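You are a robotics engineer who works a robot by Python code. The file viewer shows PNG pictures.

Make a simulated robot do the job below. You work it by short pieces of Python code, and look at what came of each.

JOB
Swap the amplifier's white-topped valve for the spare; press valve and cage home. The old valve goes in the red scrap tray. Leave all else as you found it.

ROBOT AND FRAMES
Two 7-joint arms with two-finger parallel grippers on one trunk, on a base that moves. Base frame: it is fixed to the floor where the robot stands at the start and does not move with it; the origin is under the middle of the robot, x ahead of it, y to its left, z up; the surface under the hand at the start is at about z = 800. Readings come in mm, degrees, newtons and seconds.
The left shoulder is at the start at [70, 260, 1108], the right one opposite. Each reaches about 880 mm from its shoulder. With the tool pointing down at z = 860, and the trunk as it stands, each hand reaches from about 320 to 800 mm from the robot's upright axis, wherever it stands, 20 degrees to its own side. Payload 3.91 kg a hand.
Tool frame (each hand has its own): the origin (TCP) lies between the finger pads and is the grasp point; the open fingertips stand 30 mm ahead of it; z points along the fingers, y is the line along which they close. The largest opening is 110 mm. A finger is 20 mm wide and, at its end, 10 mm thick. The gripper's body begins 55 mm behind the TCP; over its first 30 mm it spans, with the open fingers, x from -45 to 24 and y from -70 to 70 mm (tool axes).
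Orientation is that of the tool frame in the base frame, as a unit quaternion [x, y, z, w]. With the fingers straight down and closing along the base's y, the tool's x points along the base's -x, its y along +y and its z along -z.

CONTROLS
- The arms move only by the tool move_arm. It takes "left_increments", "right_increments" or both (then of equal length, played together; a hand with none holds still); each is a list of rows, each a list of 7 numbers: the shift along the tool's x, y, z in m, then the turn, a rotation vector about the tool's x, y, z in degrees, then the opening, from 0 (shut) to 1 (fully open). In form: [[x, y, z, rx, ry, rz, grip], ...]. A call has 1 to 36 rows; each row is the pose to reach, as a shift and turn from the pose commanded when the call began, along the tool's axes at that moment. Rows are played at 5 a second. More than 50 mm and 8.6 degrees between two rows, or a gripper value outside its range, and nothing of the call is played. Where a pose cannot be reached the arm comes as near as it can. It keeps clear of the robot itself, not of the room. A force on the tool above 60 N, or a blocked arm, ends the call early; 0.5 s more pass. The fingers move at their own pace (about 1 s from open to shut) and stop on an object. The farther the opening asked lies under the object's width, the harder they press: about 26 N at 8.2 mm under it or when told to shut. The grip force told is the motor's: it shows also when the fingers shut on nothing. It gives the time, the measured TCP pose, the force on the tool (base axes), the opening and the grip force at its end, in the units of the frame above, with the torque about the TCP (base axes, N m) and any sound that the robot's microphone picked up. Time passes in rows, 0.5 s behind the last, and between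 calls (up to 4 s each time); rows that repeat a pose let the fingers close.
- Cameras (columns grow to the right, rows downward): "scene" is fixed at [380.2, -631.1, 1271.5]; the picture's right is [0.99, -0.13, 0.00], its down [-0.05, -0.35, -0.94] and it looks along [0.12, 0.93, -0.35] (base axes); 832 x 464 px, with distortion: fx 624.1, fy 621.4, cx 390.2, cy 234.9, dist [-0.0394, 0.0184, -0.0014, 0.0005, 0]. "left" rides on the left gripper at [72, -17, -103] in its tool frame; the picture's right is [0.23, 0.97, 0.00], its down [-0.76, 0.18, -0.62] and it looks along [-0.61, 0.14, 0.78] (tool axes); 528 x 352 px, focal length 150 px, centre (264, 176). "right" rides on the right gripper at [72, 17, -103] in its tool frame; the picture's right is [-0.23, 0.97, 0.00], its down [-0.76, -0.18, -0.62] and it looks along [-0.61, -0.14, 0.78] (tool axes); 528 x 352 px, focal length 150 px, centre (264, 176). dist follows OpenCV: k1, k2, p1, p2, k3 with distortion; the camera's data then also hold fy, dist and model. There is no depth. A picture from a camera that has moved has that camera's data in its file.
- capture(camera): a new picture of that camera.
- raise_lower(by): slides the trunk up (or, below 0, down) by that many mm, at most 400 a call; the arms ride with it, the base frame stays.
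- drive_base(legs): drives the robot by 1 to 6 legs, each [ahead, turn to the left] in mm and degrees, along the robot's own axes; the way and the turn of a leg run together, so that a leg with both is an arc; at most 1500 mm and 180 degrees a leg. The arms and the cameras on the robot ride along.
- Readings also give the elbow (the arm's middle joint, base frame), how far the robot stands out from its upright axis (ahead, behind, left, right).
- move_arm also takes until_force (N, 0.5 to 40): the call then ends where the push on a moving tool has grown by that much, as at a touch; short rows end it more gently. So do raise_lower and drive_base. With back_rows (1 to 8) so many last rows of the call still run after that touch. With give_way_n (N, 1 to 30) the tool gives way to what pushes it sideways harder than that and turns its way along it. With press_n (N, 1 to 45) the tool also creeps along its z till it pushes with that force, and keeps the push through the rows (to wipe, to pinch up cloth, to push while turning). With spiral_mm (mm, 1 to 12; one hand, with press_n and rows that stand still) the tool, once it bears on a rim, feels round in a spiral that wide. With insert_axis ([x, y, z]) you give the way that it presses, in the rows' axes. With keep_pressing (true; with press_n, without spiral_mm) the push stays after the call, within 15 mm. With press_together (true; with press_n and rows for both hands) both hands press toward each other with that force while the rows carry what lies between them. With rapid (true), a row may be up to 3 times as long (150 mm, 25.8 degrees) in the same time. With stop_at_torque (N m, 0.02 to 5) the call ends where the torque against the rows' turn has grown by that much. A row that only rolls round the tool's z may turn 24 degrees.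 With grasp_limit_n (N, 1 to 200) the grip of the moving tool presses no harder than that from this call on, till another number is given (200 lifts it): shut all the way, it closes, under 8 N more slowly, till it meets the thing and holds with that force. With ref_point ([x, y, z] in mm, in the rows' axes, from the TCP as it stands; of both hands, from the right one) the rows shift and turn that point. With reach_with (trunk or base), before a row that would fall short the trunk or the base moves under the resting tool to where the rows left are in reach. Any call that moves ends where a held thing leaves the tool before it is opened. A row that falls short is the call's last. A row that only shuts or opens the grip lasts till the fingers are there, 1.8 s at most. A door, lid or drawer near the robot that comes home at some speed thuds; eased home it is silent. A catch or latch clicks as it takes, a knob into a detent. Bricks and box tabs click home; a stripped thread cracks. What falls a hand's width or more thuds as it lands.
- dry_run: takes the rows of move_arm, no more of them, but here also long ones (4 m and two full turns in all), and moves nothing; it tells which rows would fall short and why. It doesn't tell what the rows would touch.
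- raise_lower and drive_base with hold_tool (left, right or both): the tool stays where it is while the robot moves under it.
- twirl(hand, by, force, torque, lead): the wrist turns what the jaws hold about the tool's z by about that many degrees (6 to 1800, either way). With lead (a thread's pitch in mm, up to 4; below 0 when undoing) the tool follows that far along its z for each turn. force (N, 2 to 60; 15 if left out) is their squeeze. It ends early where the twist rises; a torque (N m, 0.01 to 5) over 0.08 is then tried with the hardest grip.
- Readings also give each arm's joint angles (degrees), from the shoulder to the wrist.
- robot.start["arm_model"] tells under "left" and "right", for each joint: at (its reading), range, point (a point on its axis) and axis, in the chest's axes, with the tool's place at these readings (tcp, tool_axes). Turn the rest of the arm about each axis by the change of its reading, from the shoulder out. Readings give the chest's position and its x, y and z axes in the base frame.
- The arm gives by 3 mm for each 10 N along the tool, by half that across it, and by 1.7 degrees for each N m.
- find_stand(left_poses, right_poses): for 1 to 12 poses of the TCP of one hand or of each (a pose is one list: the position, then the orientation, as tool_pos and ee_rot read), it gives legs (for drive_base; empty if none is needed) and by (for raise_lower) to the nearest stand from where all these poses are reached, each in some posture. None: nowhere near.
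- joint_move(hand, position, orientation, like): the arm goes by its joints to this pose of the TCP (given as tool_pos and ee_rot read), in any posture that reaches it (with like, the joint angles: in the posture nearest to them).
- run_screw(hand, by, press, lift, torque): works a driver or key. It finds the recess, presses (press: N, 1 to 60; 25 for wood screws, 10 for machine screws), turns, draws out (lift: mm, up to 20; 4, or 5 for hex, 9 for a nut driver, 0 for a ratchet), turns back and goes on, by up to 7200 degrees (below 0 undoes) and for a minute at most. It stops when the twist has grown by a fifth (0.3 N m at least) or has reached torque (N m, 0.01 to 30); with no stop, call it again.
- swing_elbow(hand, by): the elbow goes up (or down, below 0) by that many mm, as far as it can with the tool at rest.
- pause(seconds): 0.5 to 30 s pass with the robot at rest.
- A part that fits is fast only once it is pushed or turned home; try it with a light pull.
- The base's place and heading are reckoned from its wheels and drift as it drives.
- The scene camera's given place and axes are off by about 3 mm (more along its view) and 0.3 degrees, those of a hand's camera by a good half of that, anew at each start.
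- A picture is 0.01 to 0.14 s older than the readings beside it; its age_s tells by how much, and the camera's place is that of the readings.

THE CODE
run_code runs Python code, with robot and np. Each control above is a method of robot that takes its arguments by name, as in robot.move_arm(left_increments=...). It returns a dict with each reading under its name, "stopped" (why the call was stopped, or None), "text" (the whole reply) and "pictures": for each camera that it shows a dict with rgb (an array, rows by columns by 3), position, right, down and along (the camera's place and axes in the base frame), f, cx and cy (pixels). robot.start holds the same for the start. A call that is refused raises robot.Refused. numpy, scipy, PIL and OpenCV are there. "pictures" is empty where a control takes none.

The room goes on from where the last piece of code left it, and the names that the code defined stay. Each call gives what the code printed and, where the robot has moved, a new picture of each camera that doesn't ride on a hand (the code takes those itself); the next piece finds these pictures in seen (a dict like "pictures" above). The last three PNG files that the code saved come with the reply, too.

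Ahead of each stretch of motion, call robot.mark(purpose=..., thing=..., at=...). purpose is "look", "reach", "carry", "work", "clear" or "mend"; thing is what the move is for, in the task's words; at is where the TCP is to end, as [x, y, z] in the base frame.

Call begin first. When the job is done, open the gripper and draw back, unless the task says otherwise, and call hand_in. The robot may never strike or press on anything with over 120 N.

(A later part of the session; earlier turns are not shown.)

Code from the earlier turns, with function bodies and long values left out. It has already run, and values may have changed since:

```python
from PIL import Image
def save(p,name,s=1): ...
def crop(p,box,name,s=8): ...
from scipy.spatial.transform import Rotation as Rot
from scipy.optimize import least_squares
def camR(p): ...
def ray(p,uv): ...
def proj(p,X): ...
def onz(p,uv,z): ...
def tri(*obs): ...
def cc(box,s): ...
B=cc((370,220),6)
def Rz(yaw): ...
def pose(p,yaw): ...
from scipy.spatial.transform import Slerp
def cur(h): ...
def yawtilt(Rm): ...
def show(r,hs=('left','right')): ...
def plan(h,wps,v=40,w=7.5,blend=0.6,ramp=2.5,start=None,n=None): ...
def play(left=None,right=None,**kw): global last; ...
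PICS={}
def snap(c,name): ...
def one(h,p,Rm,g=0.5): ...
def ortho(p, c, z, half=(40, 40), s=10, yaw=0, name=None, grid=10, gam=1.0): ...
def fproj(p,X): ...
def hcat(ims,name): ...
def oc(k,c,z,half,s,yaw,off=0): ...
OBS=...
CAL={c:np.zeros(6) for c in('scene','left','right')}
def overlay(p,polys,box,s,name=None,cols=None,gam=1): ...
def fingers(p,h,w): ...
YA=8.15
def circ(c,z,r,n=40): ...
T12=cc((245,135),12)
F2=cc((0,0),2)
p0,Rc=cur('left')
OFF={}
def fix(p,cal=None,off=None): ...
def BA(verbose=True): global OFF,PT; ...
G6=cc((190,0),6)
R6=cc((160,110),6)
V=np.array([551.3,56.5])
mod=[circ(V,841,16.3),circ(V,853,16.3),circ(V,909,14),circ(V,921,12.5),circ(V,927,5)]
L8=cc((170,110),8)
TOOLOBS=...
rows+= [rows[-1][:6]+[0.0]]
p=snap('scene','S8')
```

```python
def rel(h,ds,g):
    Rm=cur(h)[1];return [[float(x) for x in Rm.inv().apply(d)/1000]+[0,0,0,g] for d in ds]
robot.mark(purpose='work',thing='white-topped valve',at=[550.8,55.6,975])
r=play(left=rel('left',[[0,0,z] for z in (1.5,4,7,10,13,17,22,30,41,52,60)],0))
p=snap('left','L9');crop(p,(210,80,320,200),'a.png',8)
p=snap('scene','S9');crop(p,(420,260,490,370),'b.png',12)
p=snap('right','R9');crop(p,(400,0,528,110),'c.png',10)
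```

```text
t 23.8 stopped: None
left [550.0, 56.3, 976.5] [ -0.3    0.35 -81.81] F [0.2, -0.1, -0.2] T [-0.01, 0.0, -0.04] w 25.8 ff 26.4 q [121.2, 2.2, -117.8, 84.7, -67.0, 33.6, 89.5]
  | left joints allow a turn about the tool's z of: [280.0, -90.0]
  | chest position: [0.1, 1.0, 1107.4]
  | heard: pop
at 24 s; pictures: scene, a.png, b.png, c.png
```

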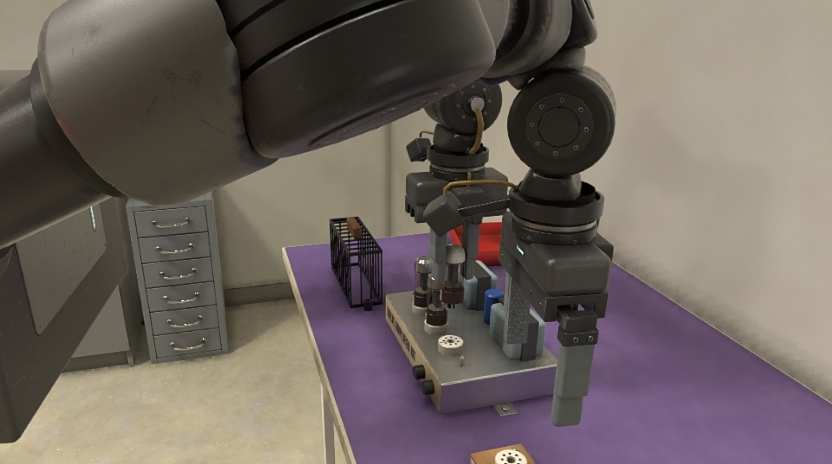

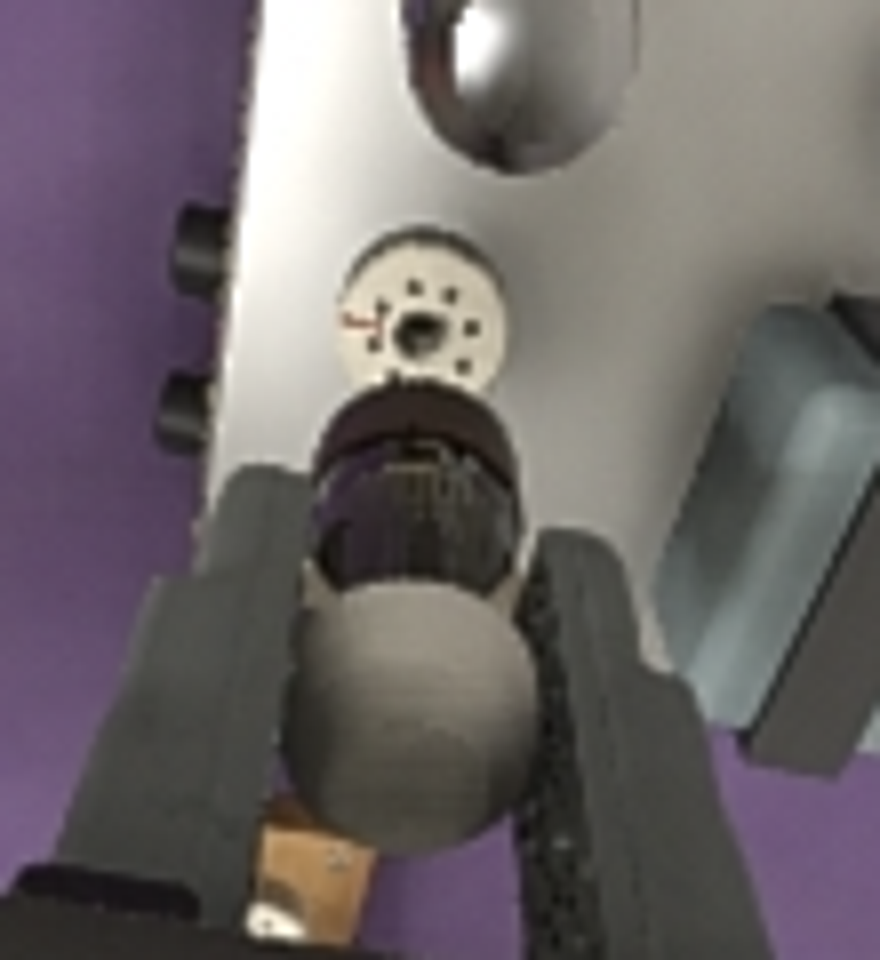

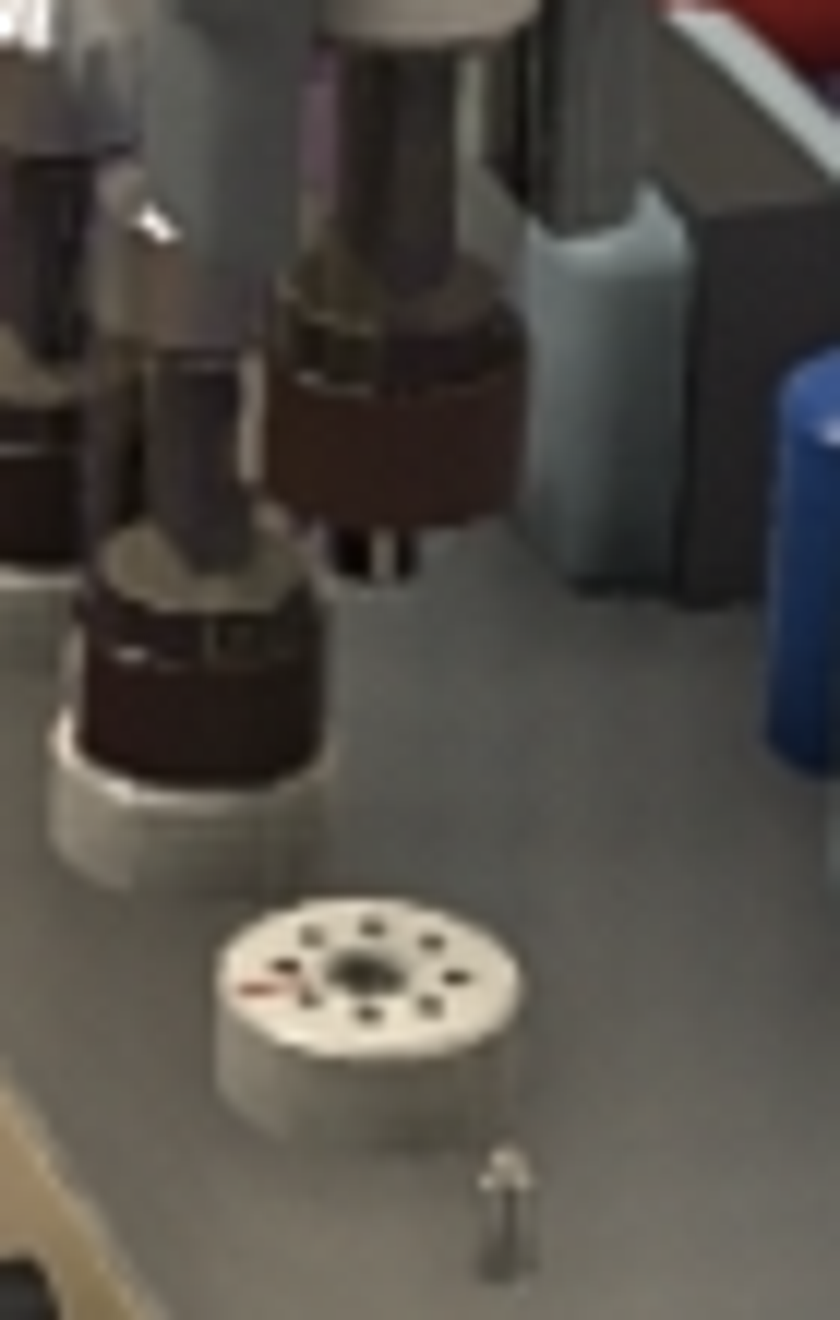

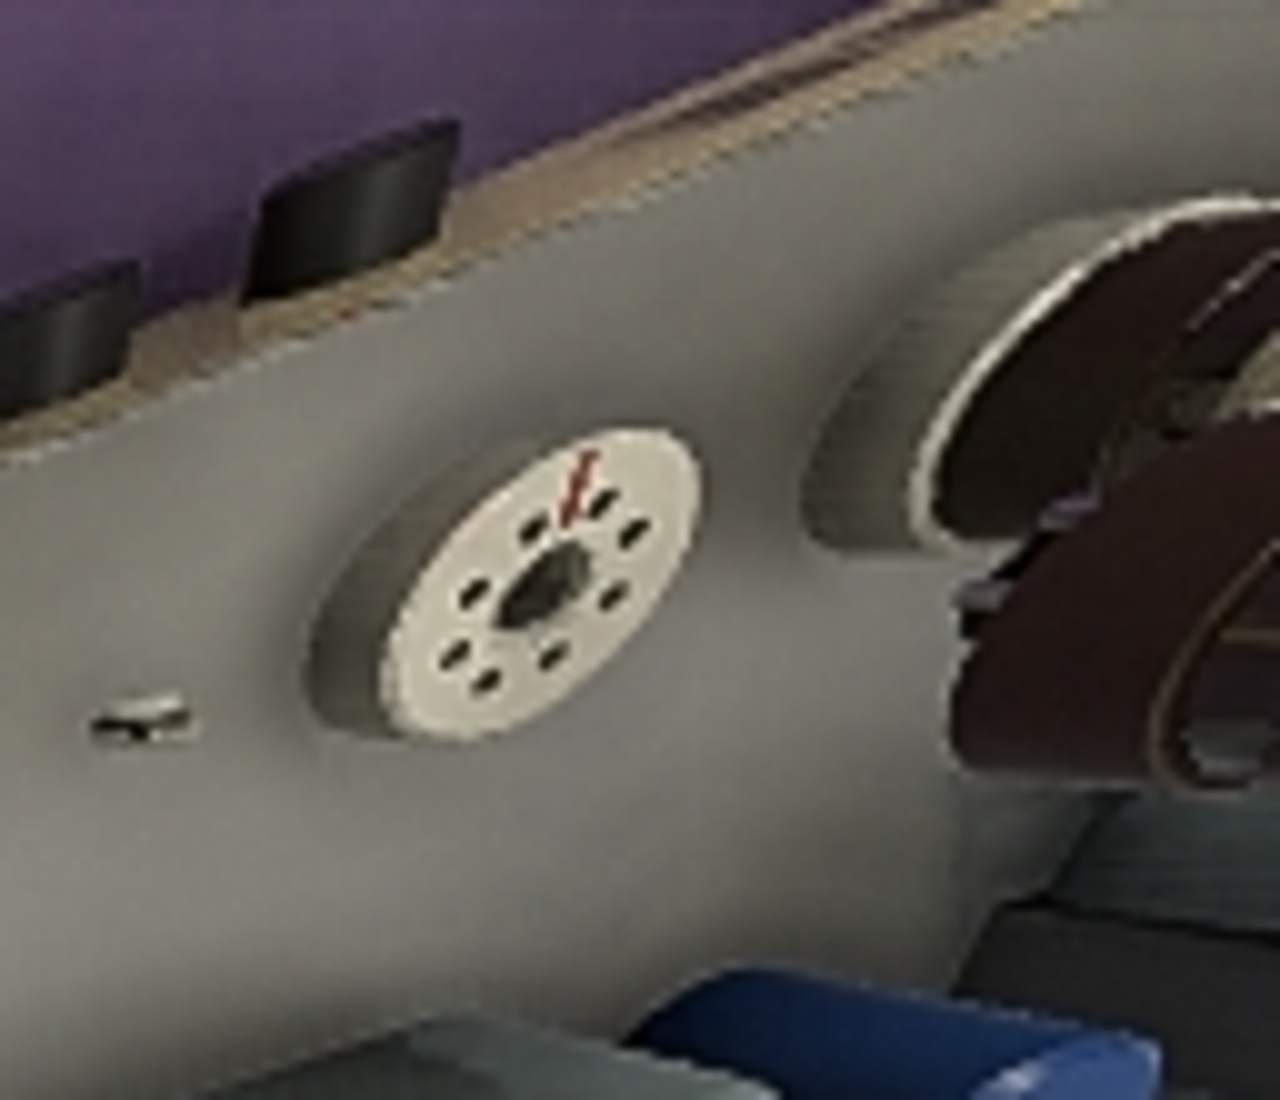

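```python
def enh(p,box,s,lo=0,hi=140,gam=0.8,mode=Image.BICUBIC):
    if isinstance(p,str):p=PICS[p]
    a=np.clip((p['rgb'].astype(float)-lo)/(hi-lo),0,1)**gam*255
    im=Image.fromarray(a.astype(np.uint8)).crop(box);return im.resize((im.width*s,im.height*s),mode)
hcat([enh('S9',(435,240,475,315),14),enh('L9',(240,115,285,190),14)],'a.png')
hcat([enh('R9',(470,20,528,100),12),enh('R3',(425,20,528,90),9)],'b.png')
OBS['sock']=[('L9',cc((210,80),8)(422,335)),('S9',cc((420,260),12)(370,972)),('R9',cc((400,0),10)(543,591))]
BA()
hcat([ortho(fix(k),PT['sock'],PT['sock'][2],(20,20),12,YA) for k in('L9','R9','S9')],'c.png')
def Rtilt(az,tilt):  # tool z leans toward azimuth az, camera on top
    return Rot.from_euler('z',az,degrees=True)*Rot.from_euler('y',-tilt,degrees=True)*Rz(180)
for az,tl in [(50,50),(60,50),(70,50),(40,50)]:
    Rt=Rtilt(az,tl);d=np.array([np.cos(np.radians(az)),np.sin(np.radians(az)),0])
    pt=np.array([712,472,858])-d*22
    rows=plan('left',[([556,70,1030],None,0),(pt+[-15,-25,90],Rt,0),(pt,Rt,0)])
    print(az,tl,len(rows),robot.dry_run(left_increments=rows)['text'])
```

```text
scene [ 3.7   0.17  7.76 -0.3  -0.21  0.05] [2.03 1.98 2.81 0.14 0.13 0.15]
left [ 2.15 -0.55  2.73 -0.14 -0.05  0.19] [0.42 0.42 0.61 0.12 0.11 0.1 ]
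right [ 0.19  0.37  1.08 -0.04 -0.02 -0.04] [0.44 0.43 0.64 0.13 0.12 0.1 ]
cFL [504.42 188.63 937.86] [0.44 0.47 0.97]
cBL [557.34 196.36 938.44] [0.5  0.49 0.98]
cFR [528.08  23.06 938.53] [0.54 0.7  0.8 ]
cBR [581.39  30.84 939.44] [0.49 0.6  0.74]
slL [528.98 203.22 857.79] [0.55 0.55 1.85]
slR [556.07  15.79 859.15] [0.74 1.58 1.65]
blue [625.33 122.4  884.94] [0.61 0.55 0.92]
tabL [563.39 251.04 803.64] [0.79 0.73 2.44]
tabR [603.95 -19.22 799.72] [0.96 1.43 1.81]
chBL [642.25 249.1  845.16] [1.17 0.76 2.21]
chFR [524.5  -16.75 840.33] [0.53 0.65 1.  ]
chFL [488.2  226.05 839.08] [0.59 0.63 1.19]
blk [ 570.49 -139.25  828.21] [0.65 0.75 1.17]
postR [556.3   17.46 855.32] [0.97 2.68 2.37]
sock [550.48  55.43 854.89] [0.54 0.77 1.  ]
L0 [-0.54 -0.18  0.14  0.03  0.    0.03]
L1 [ 0.25 -0.26  0.53 -0.06  0.02  0.05]
L2 [0.69 1.05 0.2  0.02 0.01 0.04]
L3 [-0.06 -0.25 -0.23 -0.03 -0.02 -0.01]
L7 [-0.59  0.08 -0.28  0.02 -0.03 -0.03]
L9 [ 0.38 -0.02  0.05 -0.01  0.03  0.01]
R0 [-0.2  -0.16 -0.24  0.   -0.01 -0.01]
R3 [ 0.12 -0.02  0.01 -0.01 -0.    0.01]
R9 [-0.2  -0.05 -0.09  0.02 -0.   -0.02]
   cFR S0 [ 0.83 -0.15]
   blue L0 [0.9  0.72]
  tool R0 [10, 55, 30] [0.3  0.09]
  tool R0 [-10, 55, 30] [-0.08  0.44]
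  tool R0 [10, -55, 30] [-0.57 -0.22]
  tool R0 [-10, -55, 30] [0.67 0.06]
  tool L0 [10, -55, 30] [0.22 0.16]
  tool L0 [-10, -55, 30] [0.45 0.91]
  tool L0 [10, 55, 30] [-0.58 -0.68]
  tool L0 [-10, 55, 30] [-0.57 -0.19]
50 50 17 every row is in reach
60 50 16 every row is in reach
70 50 16 every row is in reach
40 50 17 every row is in reach
at 24 s; pictures: scene, a.png, b.png, c.png
```

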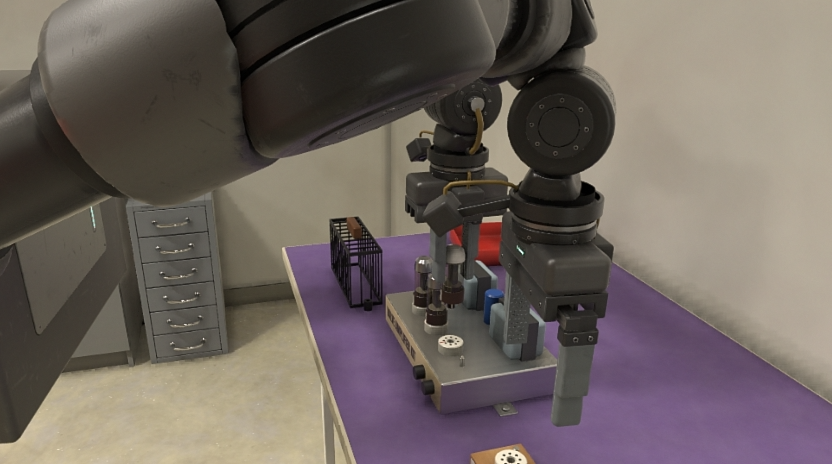

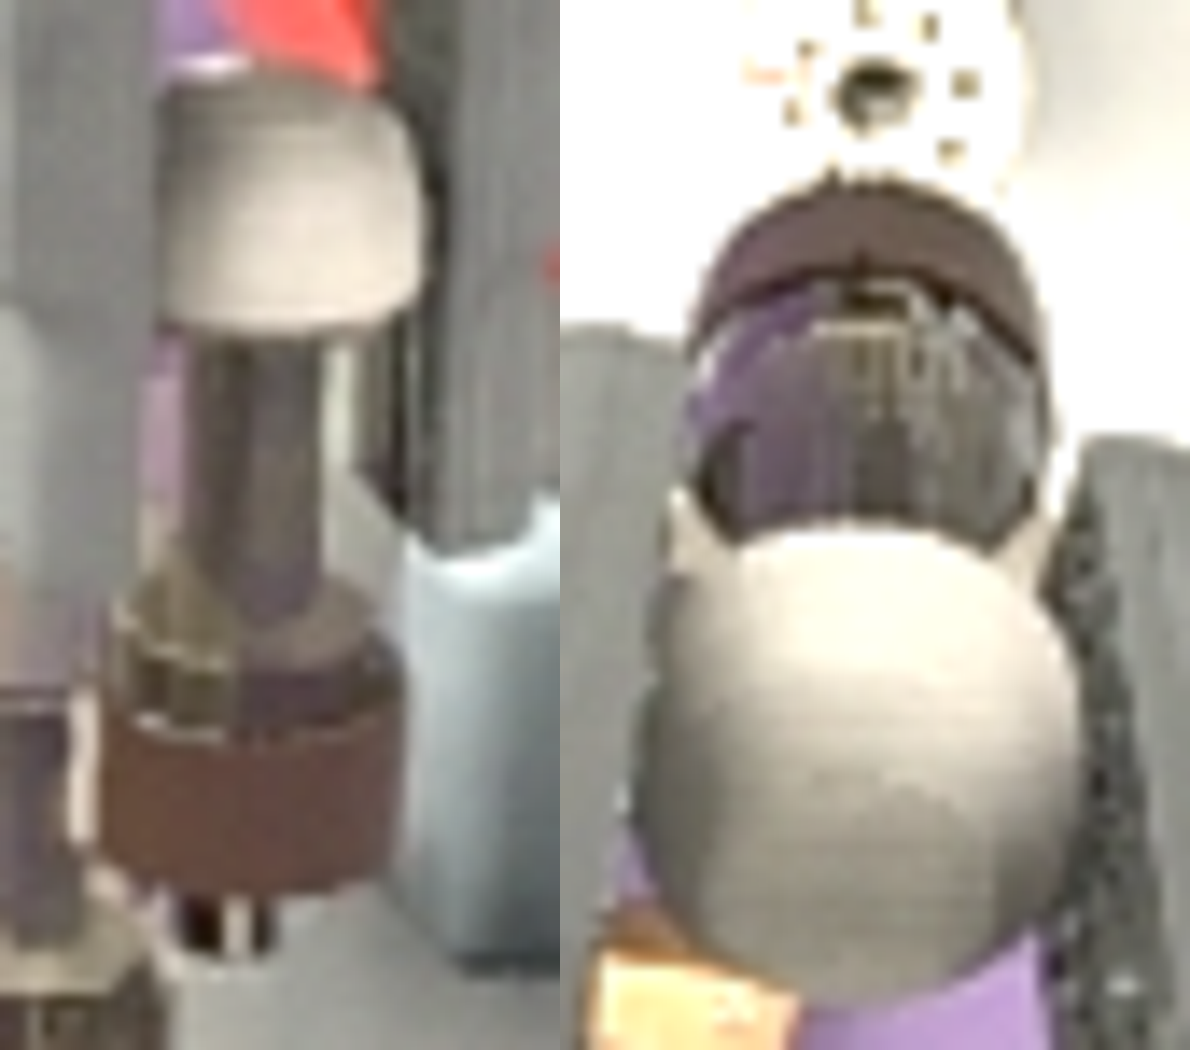

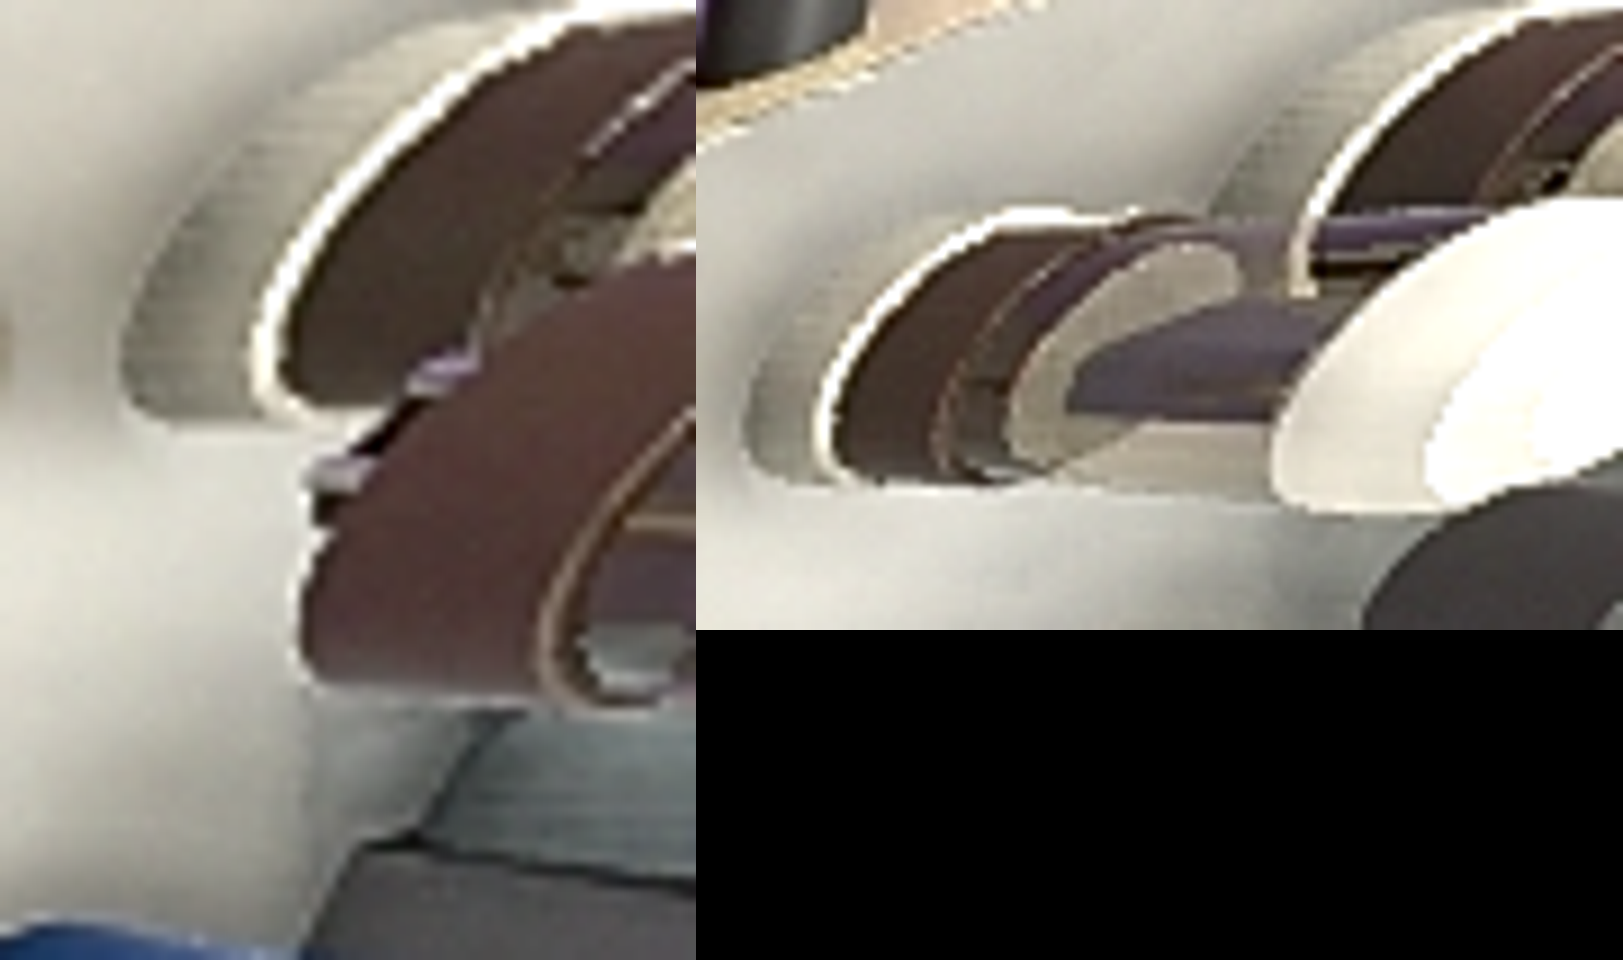

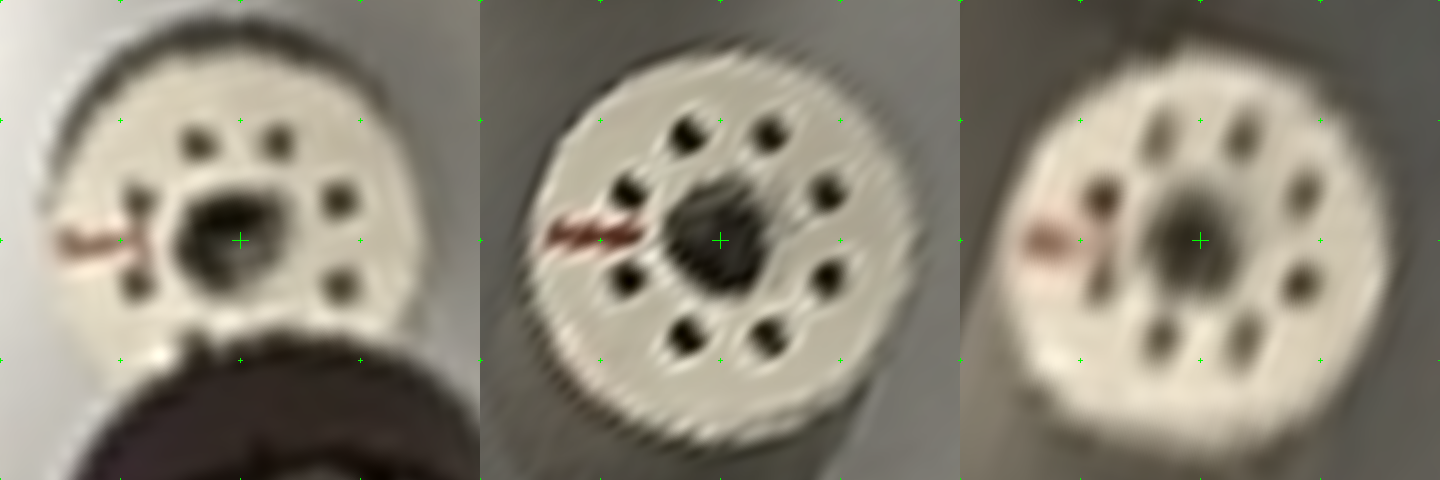

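```python
SP=np.array([558,-241.5])
def oenh(k,c,z,half,s,yaw,lo=20,hi=150):
    p=fix(k);p=dict(p);p['rgb']=(np.clip((p['rgb'].astype(float)-lo)/(hi-lo),0,1)*255).astype(np.uint8)
    return ortho(p,c,z,half,s,yaw)
avg=np.mean([PICS[k]['rgb'].astype(float) for k in('R0','R1','R3','R7','R9')],0)
PICS['Ravg']=dict(PICS['R0']);PICS['Ravg']['rgb']=avg.astype(np.uint8)
hcat([oenh('Ravg',SP,830,(25,25),12,0),oenh('R3',PT['sock'],876,(25,25),12,0),oenh('L7',PT['sock'],876,(25,25),12,0)],'a.png')
a=PICS['S9']['rgb'].astype(float)
print(np.round(a[300:312,442:460,0]-a[300:312,442:460,1]).astype(int))
print(np.round(a[300:312,442:460].mean(2)).astype(int))
for y in (0,30,60,90,180,270,330):
    rows=[one('right',[558,-241,930],Rz(0)),one('right',[550,55,960],Rz(min(y,90)))]
    if y>90: rows+= [one('right',[550,55,960],Rz(yy)) for yy in range(120,y+1,30)]
    print(y,robot.dry_run(right_increments=rows,left_increments=[one('left',[451,359,1000],Rc)]*len(rows))['text'])
```

```text
[[12 13 14 14 14 14 13 13 13 12 14 14 13 13 12 11 10 12]
 [12 13 13 13 13 14 14 13 13 13 13 14 14 13 12 11 11 11]
 [10 12 12 12 13 13 13 13 13 13 13 14 13 13 12 11 11 10]
 [10 11 12 11 11 11 11 12 12 12 12 12 12 10  9  8  8  8]
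 [ 9 11 10 10 10  9 10 10 10 10 10  9  8  6  5  3  5  5]
 [ 7  8  9  9  9  7  7  8  8  7  6  6  5  2  1  0  1  2]
 [ 5  7  7  8  8  6  5  5  6  7  6  4  3  0 -1 -1  0  0]
 [ 5  5  6  7  7  6  4  4  5  5  4  4  2  1  0  0  0 -1]
 [ 6  5  6  6  6  5  4  3  3  4  3  2  1  0  0 -1  0  0]
 [ 5  5  5  5  5  4  3  2  1  2  2  1 -1  0  0 -1  0  1]
 [ 5  5  4  5  4  4  3  2  1  1  1  0  0  0  0  0  0  0]
 [ 4  4  4  4  4  3  2  1  1  1  1  0 -1  0  0  0  0  0]]
[[ 33  32  33  33  32  33  32  32  33  31  31  32  32  32  31  31  33  33]
 [ 49  34  32  35  33  32  32  32  32  32  32  32  33  33  32  31  31  33]
 [ 87  68  38  31  33  31  33  33  32  32  32  32  33  32  31  30  30  32]
 [ 96  88  56  38  54  37  32  32  31  33  30  30  31  33  31  31  34  52]
 [ 71  79  61  62  82  46  18  17  26  60  56  26  42  66  74  77  68  69]
 [ 64  67  75  86  82  45  15   7  18  81  74  20  41  81  85  77  69  70]
 [ 70  70  69  80  79  50  17   6  15  81  74  17  37  75  78  73  72  71]
 [ 67  71  66  72  89  70  27  11  17  81  71  20  44  72  77  75  74  72]
 [ 67  67  58  51  89 104  81  66  50  68  73  56  71  76  76  76  76  74]
 [ 66  57  33  36  75 101  95  90  98  88  91  88  83  80  77  77  74  73]
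 [ 64  37  28  31  53  71  89  86  86  84  86  85  81  77  78  77  76  76]
 [ 30  27  31  29  41  66  88  86  85  85  84  83  81  78  79  77  77  75]]
0 every row is in reach
30 every row is in reach
60 every row is in reach
90 every row is in reach
180 every row is in reach
270 right hand would fall short: row 6, 7, 8 (row 6: joint 5, 7 at its end (1 is at the shoulder); short by 1.0 mm and 139.0 degrees; no clear posture reaches the last pose from here; it does with the base 200.0 mm ahead and 0.0 to the left and the trunk moved by -150.0; it does with the tool turned by [21.0, 21.0, 0.0] degrees about the base axes; with reach_with the robot looks for a place from which the rows are in reach)
330 right hand would fall short: row 6, 7, 8, 9, 10 (row 6: joint 5, 7 at its end (1 is at the shoulder); short by 1.0 mm and 139.0 degrees; no clear posture reaches the last pose from here; it does with the base 200.0 mm ahead and 0.0 to the left and the trunk moved by -300.0; it does with the tool turned by [29.0, 8.0, 0.0] degrees about the base axes; with reach_with the robot looks for a place from which the rows are in reach)
at 24 s; pictures: scene, a.png
```

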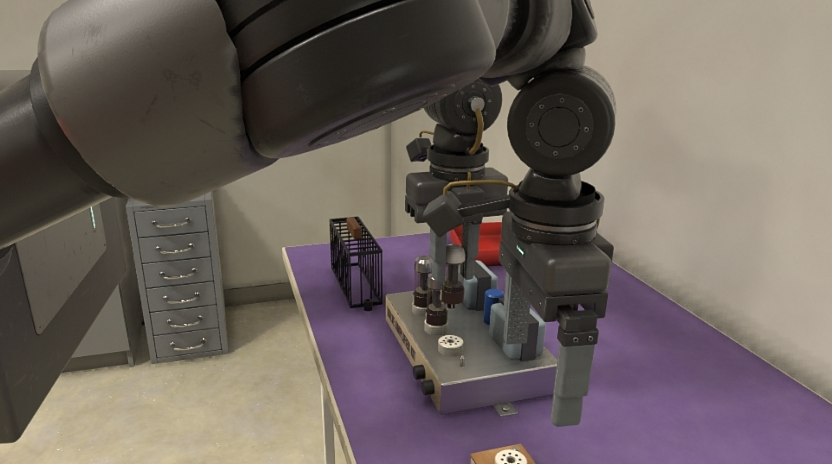

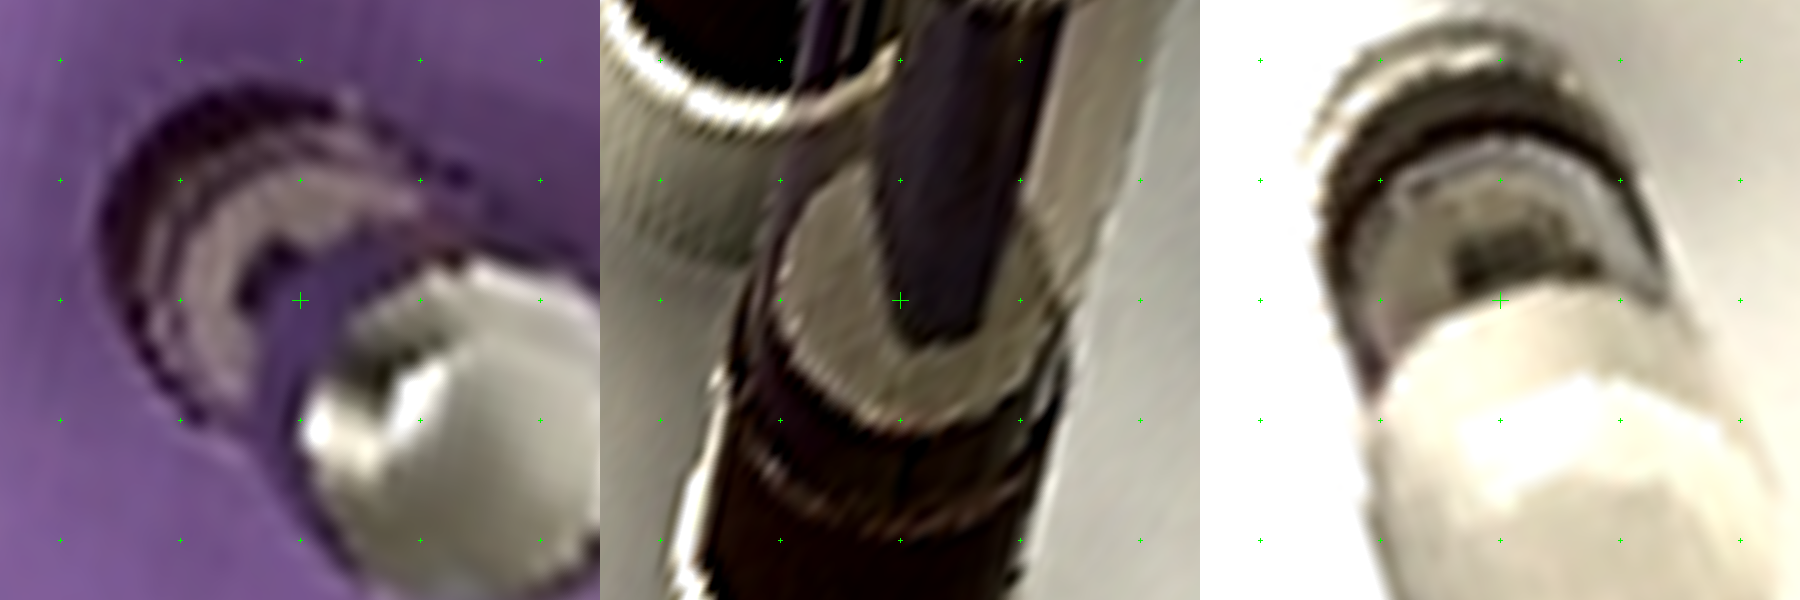

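```python
az,tl=52,55
Rt=Rtilt(az,tl);dT=np.array([np.cos(np.radians(az)),np.sin(np.radians(az)),0])
pt=np.array([714,476,850])-dT*25
rows=plan('left',[([552,62,1030],None,0),([585,200,1025],Slerp([0,1],Rot.concatenate([cur('left')[1],Rt]))(0.45),0),(pt+[-10,-14,80],Rt,0),(pt+[0,0,18],Rt,0)])
print(len(rows),robot.dry_run(left_increments=rows)['text'])
robot.mark(purpose='carry',thing='old valve to red scrap tray',at=[float(x) for x in pt])
r=play(left=rows)
print(r['left_elbow'])
p=snap('left','L10');save(p,'a.png',3)
p=snap('scene','S10');crop(p,(380,120,580,320),'b.png',5)
p=snap('right','R10')
```

```text
17 every row is in reach
t 27.7 stopped: None
left [701.0, 456.0, 867.3] [   0.29   55.1  -127.64] F [-0.7, -0.4, -0.8] T [-0.02, 0.01, 0.0] w 25.8 ff 26.2 q [100.8, 27.2, -129.3, 74.3, -69.9, -35.9, 13.0]
  | left joints allow a turn about the tool's z of: [190.0, -180.0]
  | chest position: [0.1, 1.2, 1107.5]
[414.1, 413.2, 1151.0]
at 28 s; pictures: scene, a.png, b.png
```

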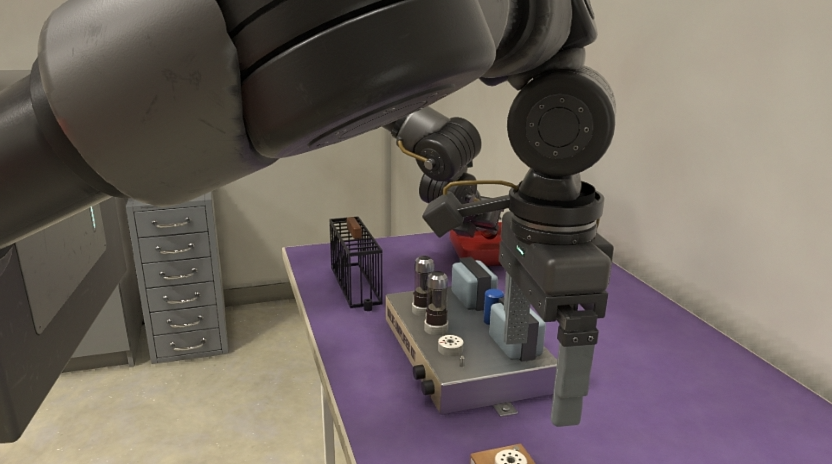

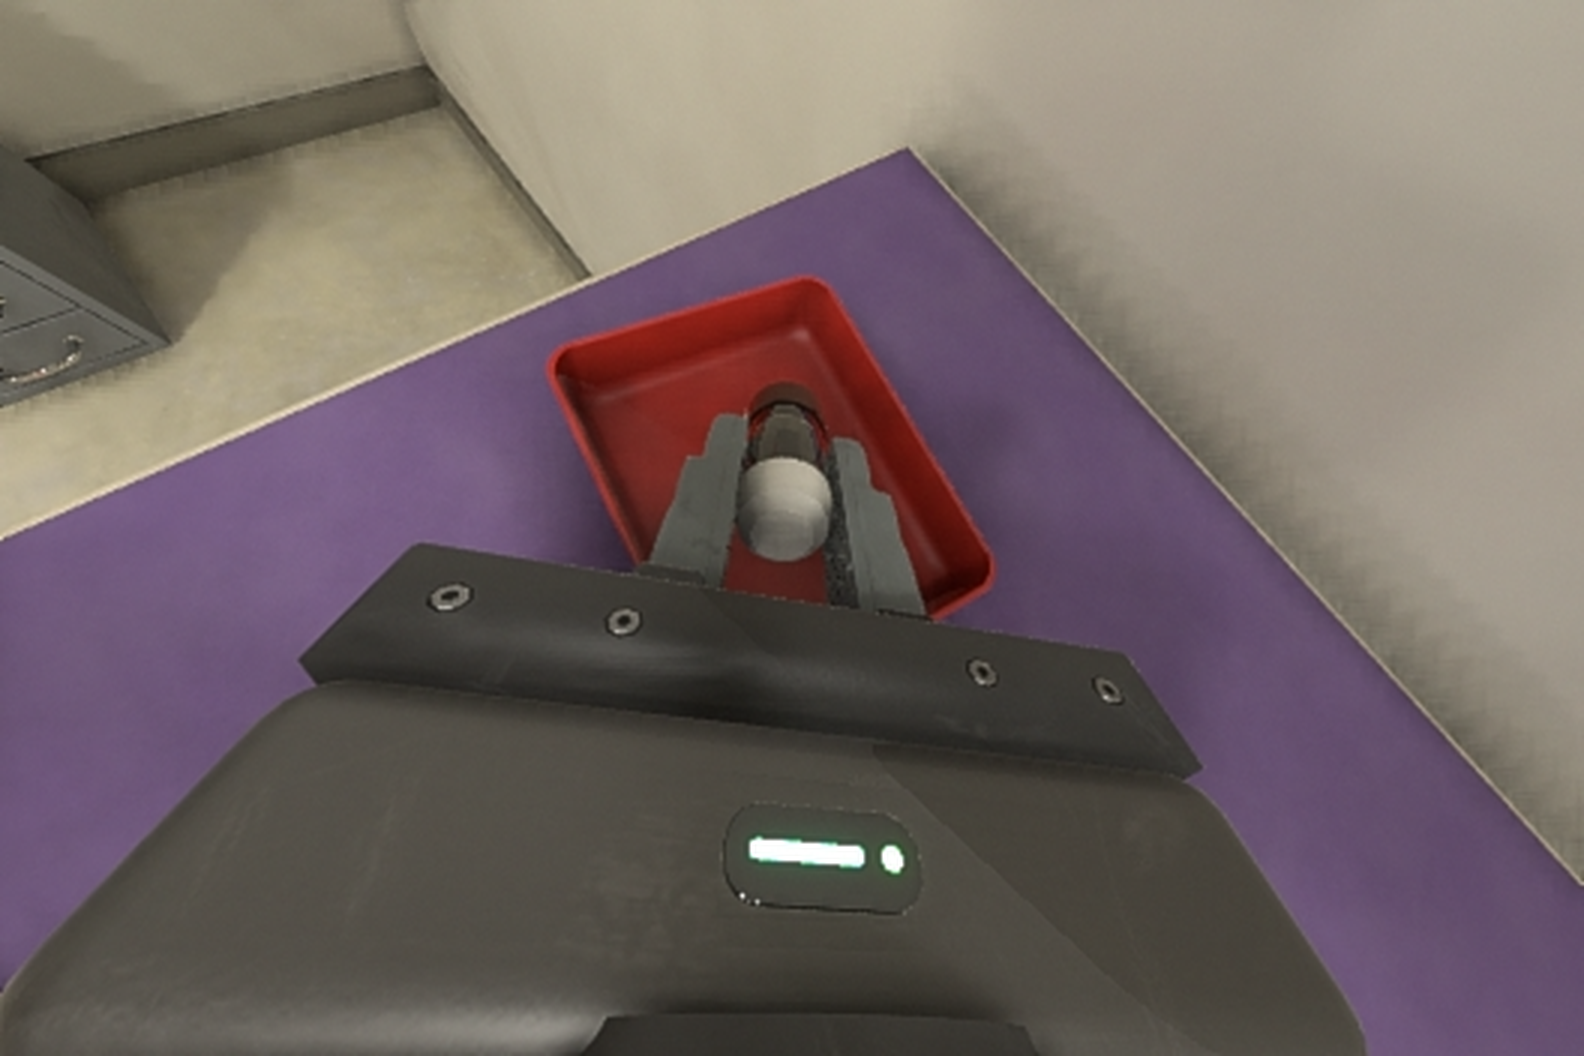

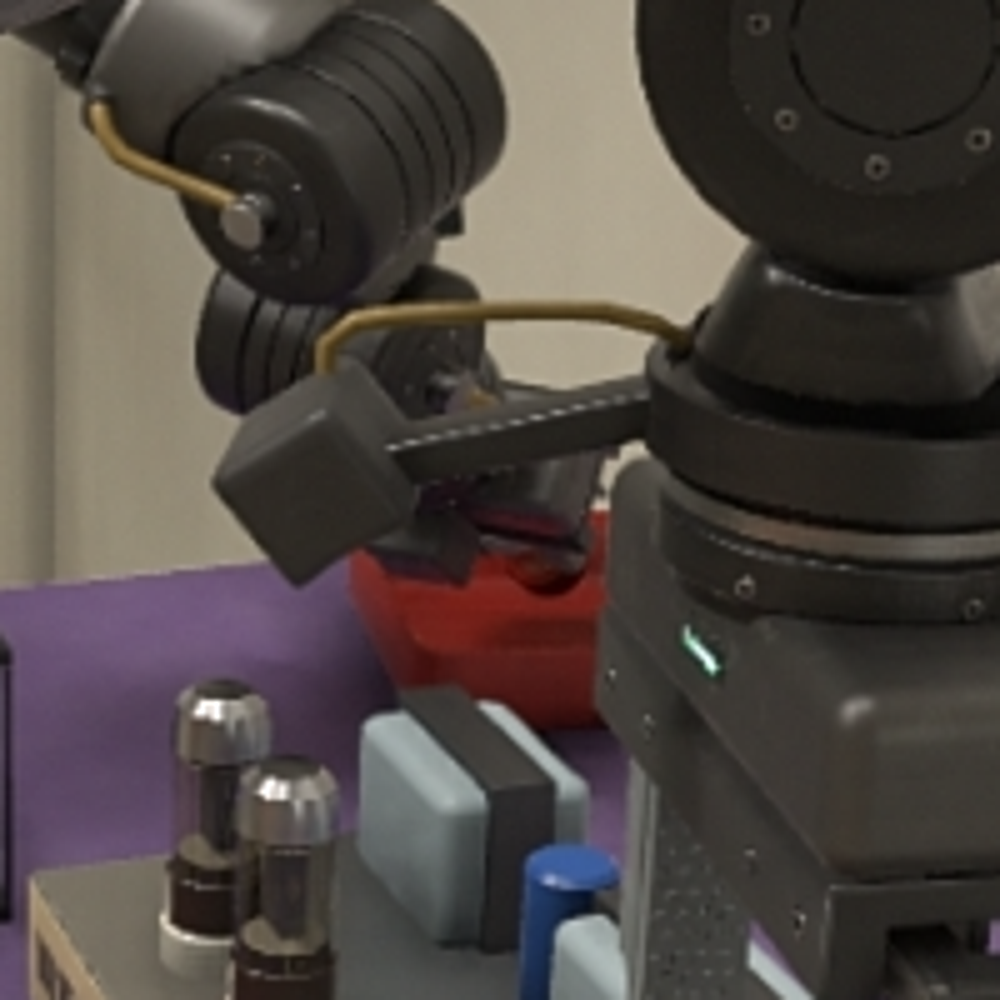

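```python
r=play(left=rel('left',[[0,0,-z] for z in (4,8,12,15,17,19,21,23,25,27)],0),until_force=2.5)
p=snap('left','L11');crop(p,(160,70,360,230),'a.png',5)
p=snap('scene','S11');crop(p,(420,190,530,290),'b.png',8)
```

```text
t 29.8 stopped: stopped in row 8 (left hand): the force on the tool changed by as much as was asked; the commanded pose now lies on the row's line, as far along as the tool got
left [702.1, 455.3, 850.3] [   0.37   55.19 -127.6 ] F [1.1, 0.6, -0.2] T [0.07, -0.04, -0.02] w 25.8 ff 26.0 q [97.3, 27.9, -125.8, 72.6, -69.8, -39.0, 11.0]
  | left joints allow a turn about the tool's z of: [190.0, -360.0]
  | chest position: [-0.6, 0.4, 1108.3]
  | stopped in row 8 (left hand): the force on the tool changed by as much as was asked; the commanded pose now lies on the row's line, as far along as the tool got
at 30 s; pictures: scene, a.png, b.png
```

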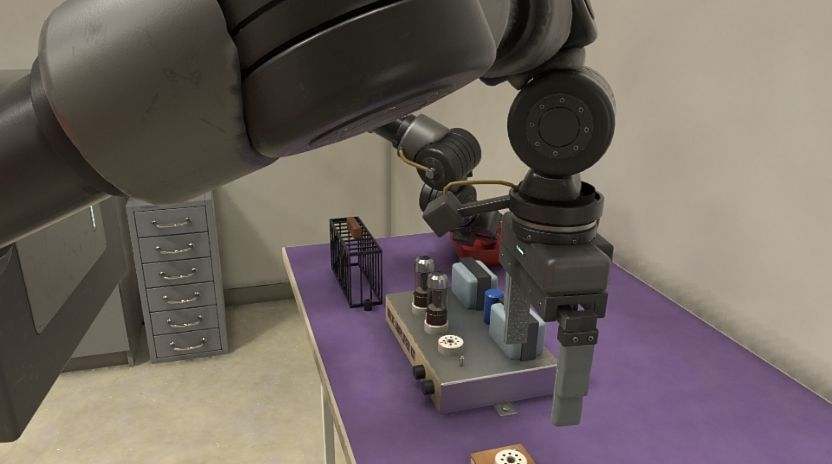

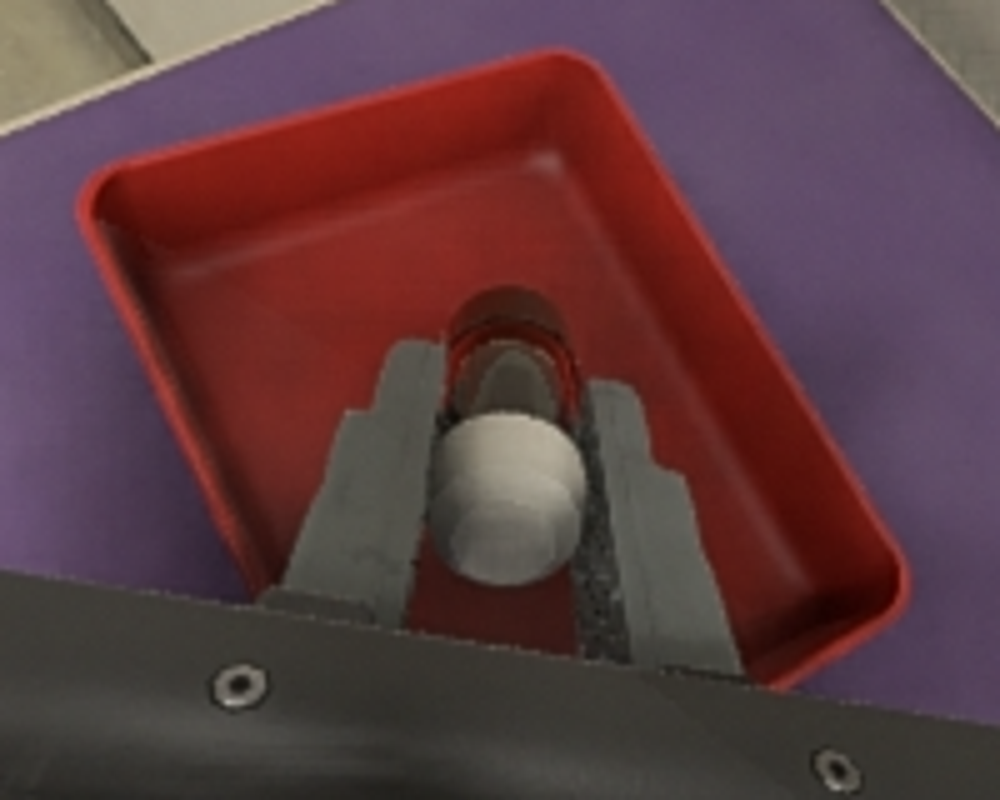

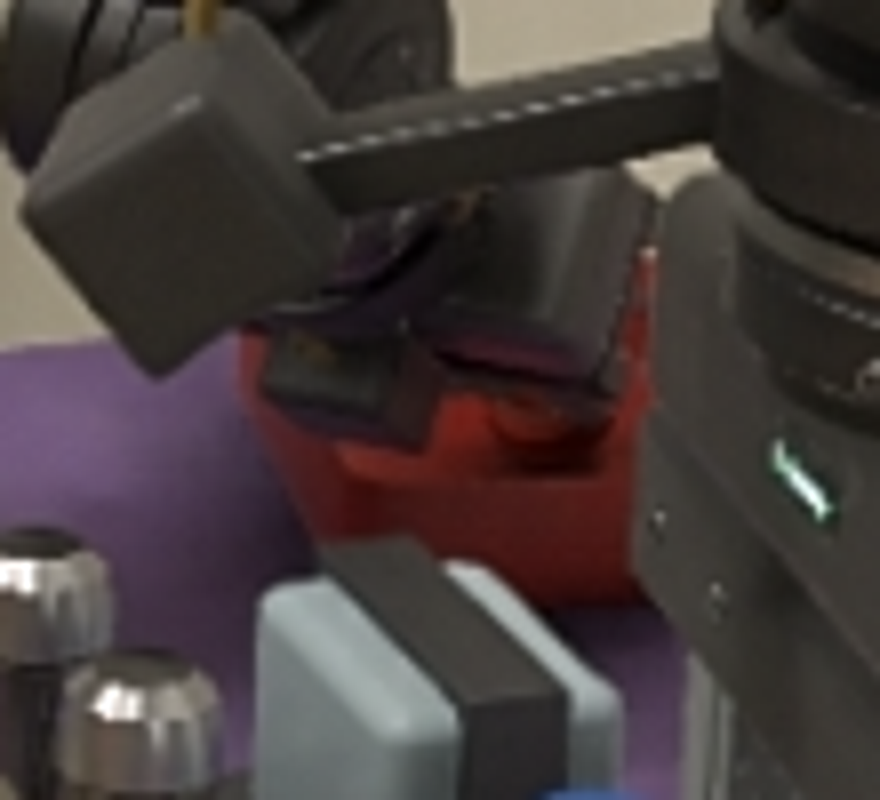

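```python
robot.mark(purpose='clear',thing='old valve',at=[451,359,975])
r=play(left=[[0,0,0,0,0,0,0.38]])
p=snap('left','L12');crop(p,(160,70,360,230),'a.png',5)
enh('L12',(230,110,300,210),12,hi=160).save('b.png')
```

```text
t 30.3 stopped: None
left [702.3, 455.4, 849.8] [   0.37   55.19 -127.6 ] F [-1.3, -0.5, 0.2] T [-0.02, 0.0, 0.04] w 41.7 ff 0.1 q [97.3, 27.9, -125.8, 72.6, -69.8, -39.0, 11.0]
  | left_mean force: [0.06, -0.22, 0.56]
  | right_mean force: [-0.08, -0.06, -0.05]
  | left joints allow a turn about the tool's z of: [190.0, -360.0]
  | chest position: [-0.4, 0.5, 1108.3]
at 31 s; pictures: scene, a.png, b.png
```

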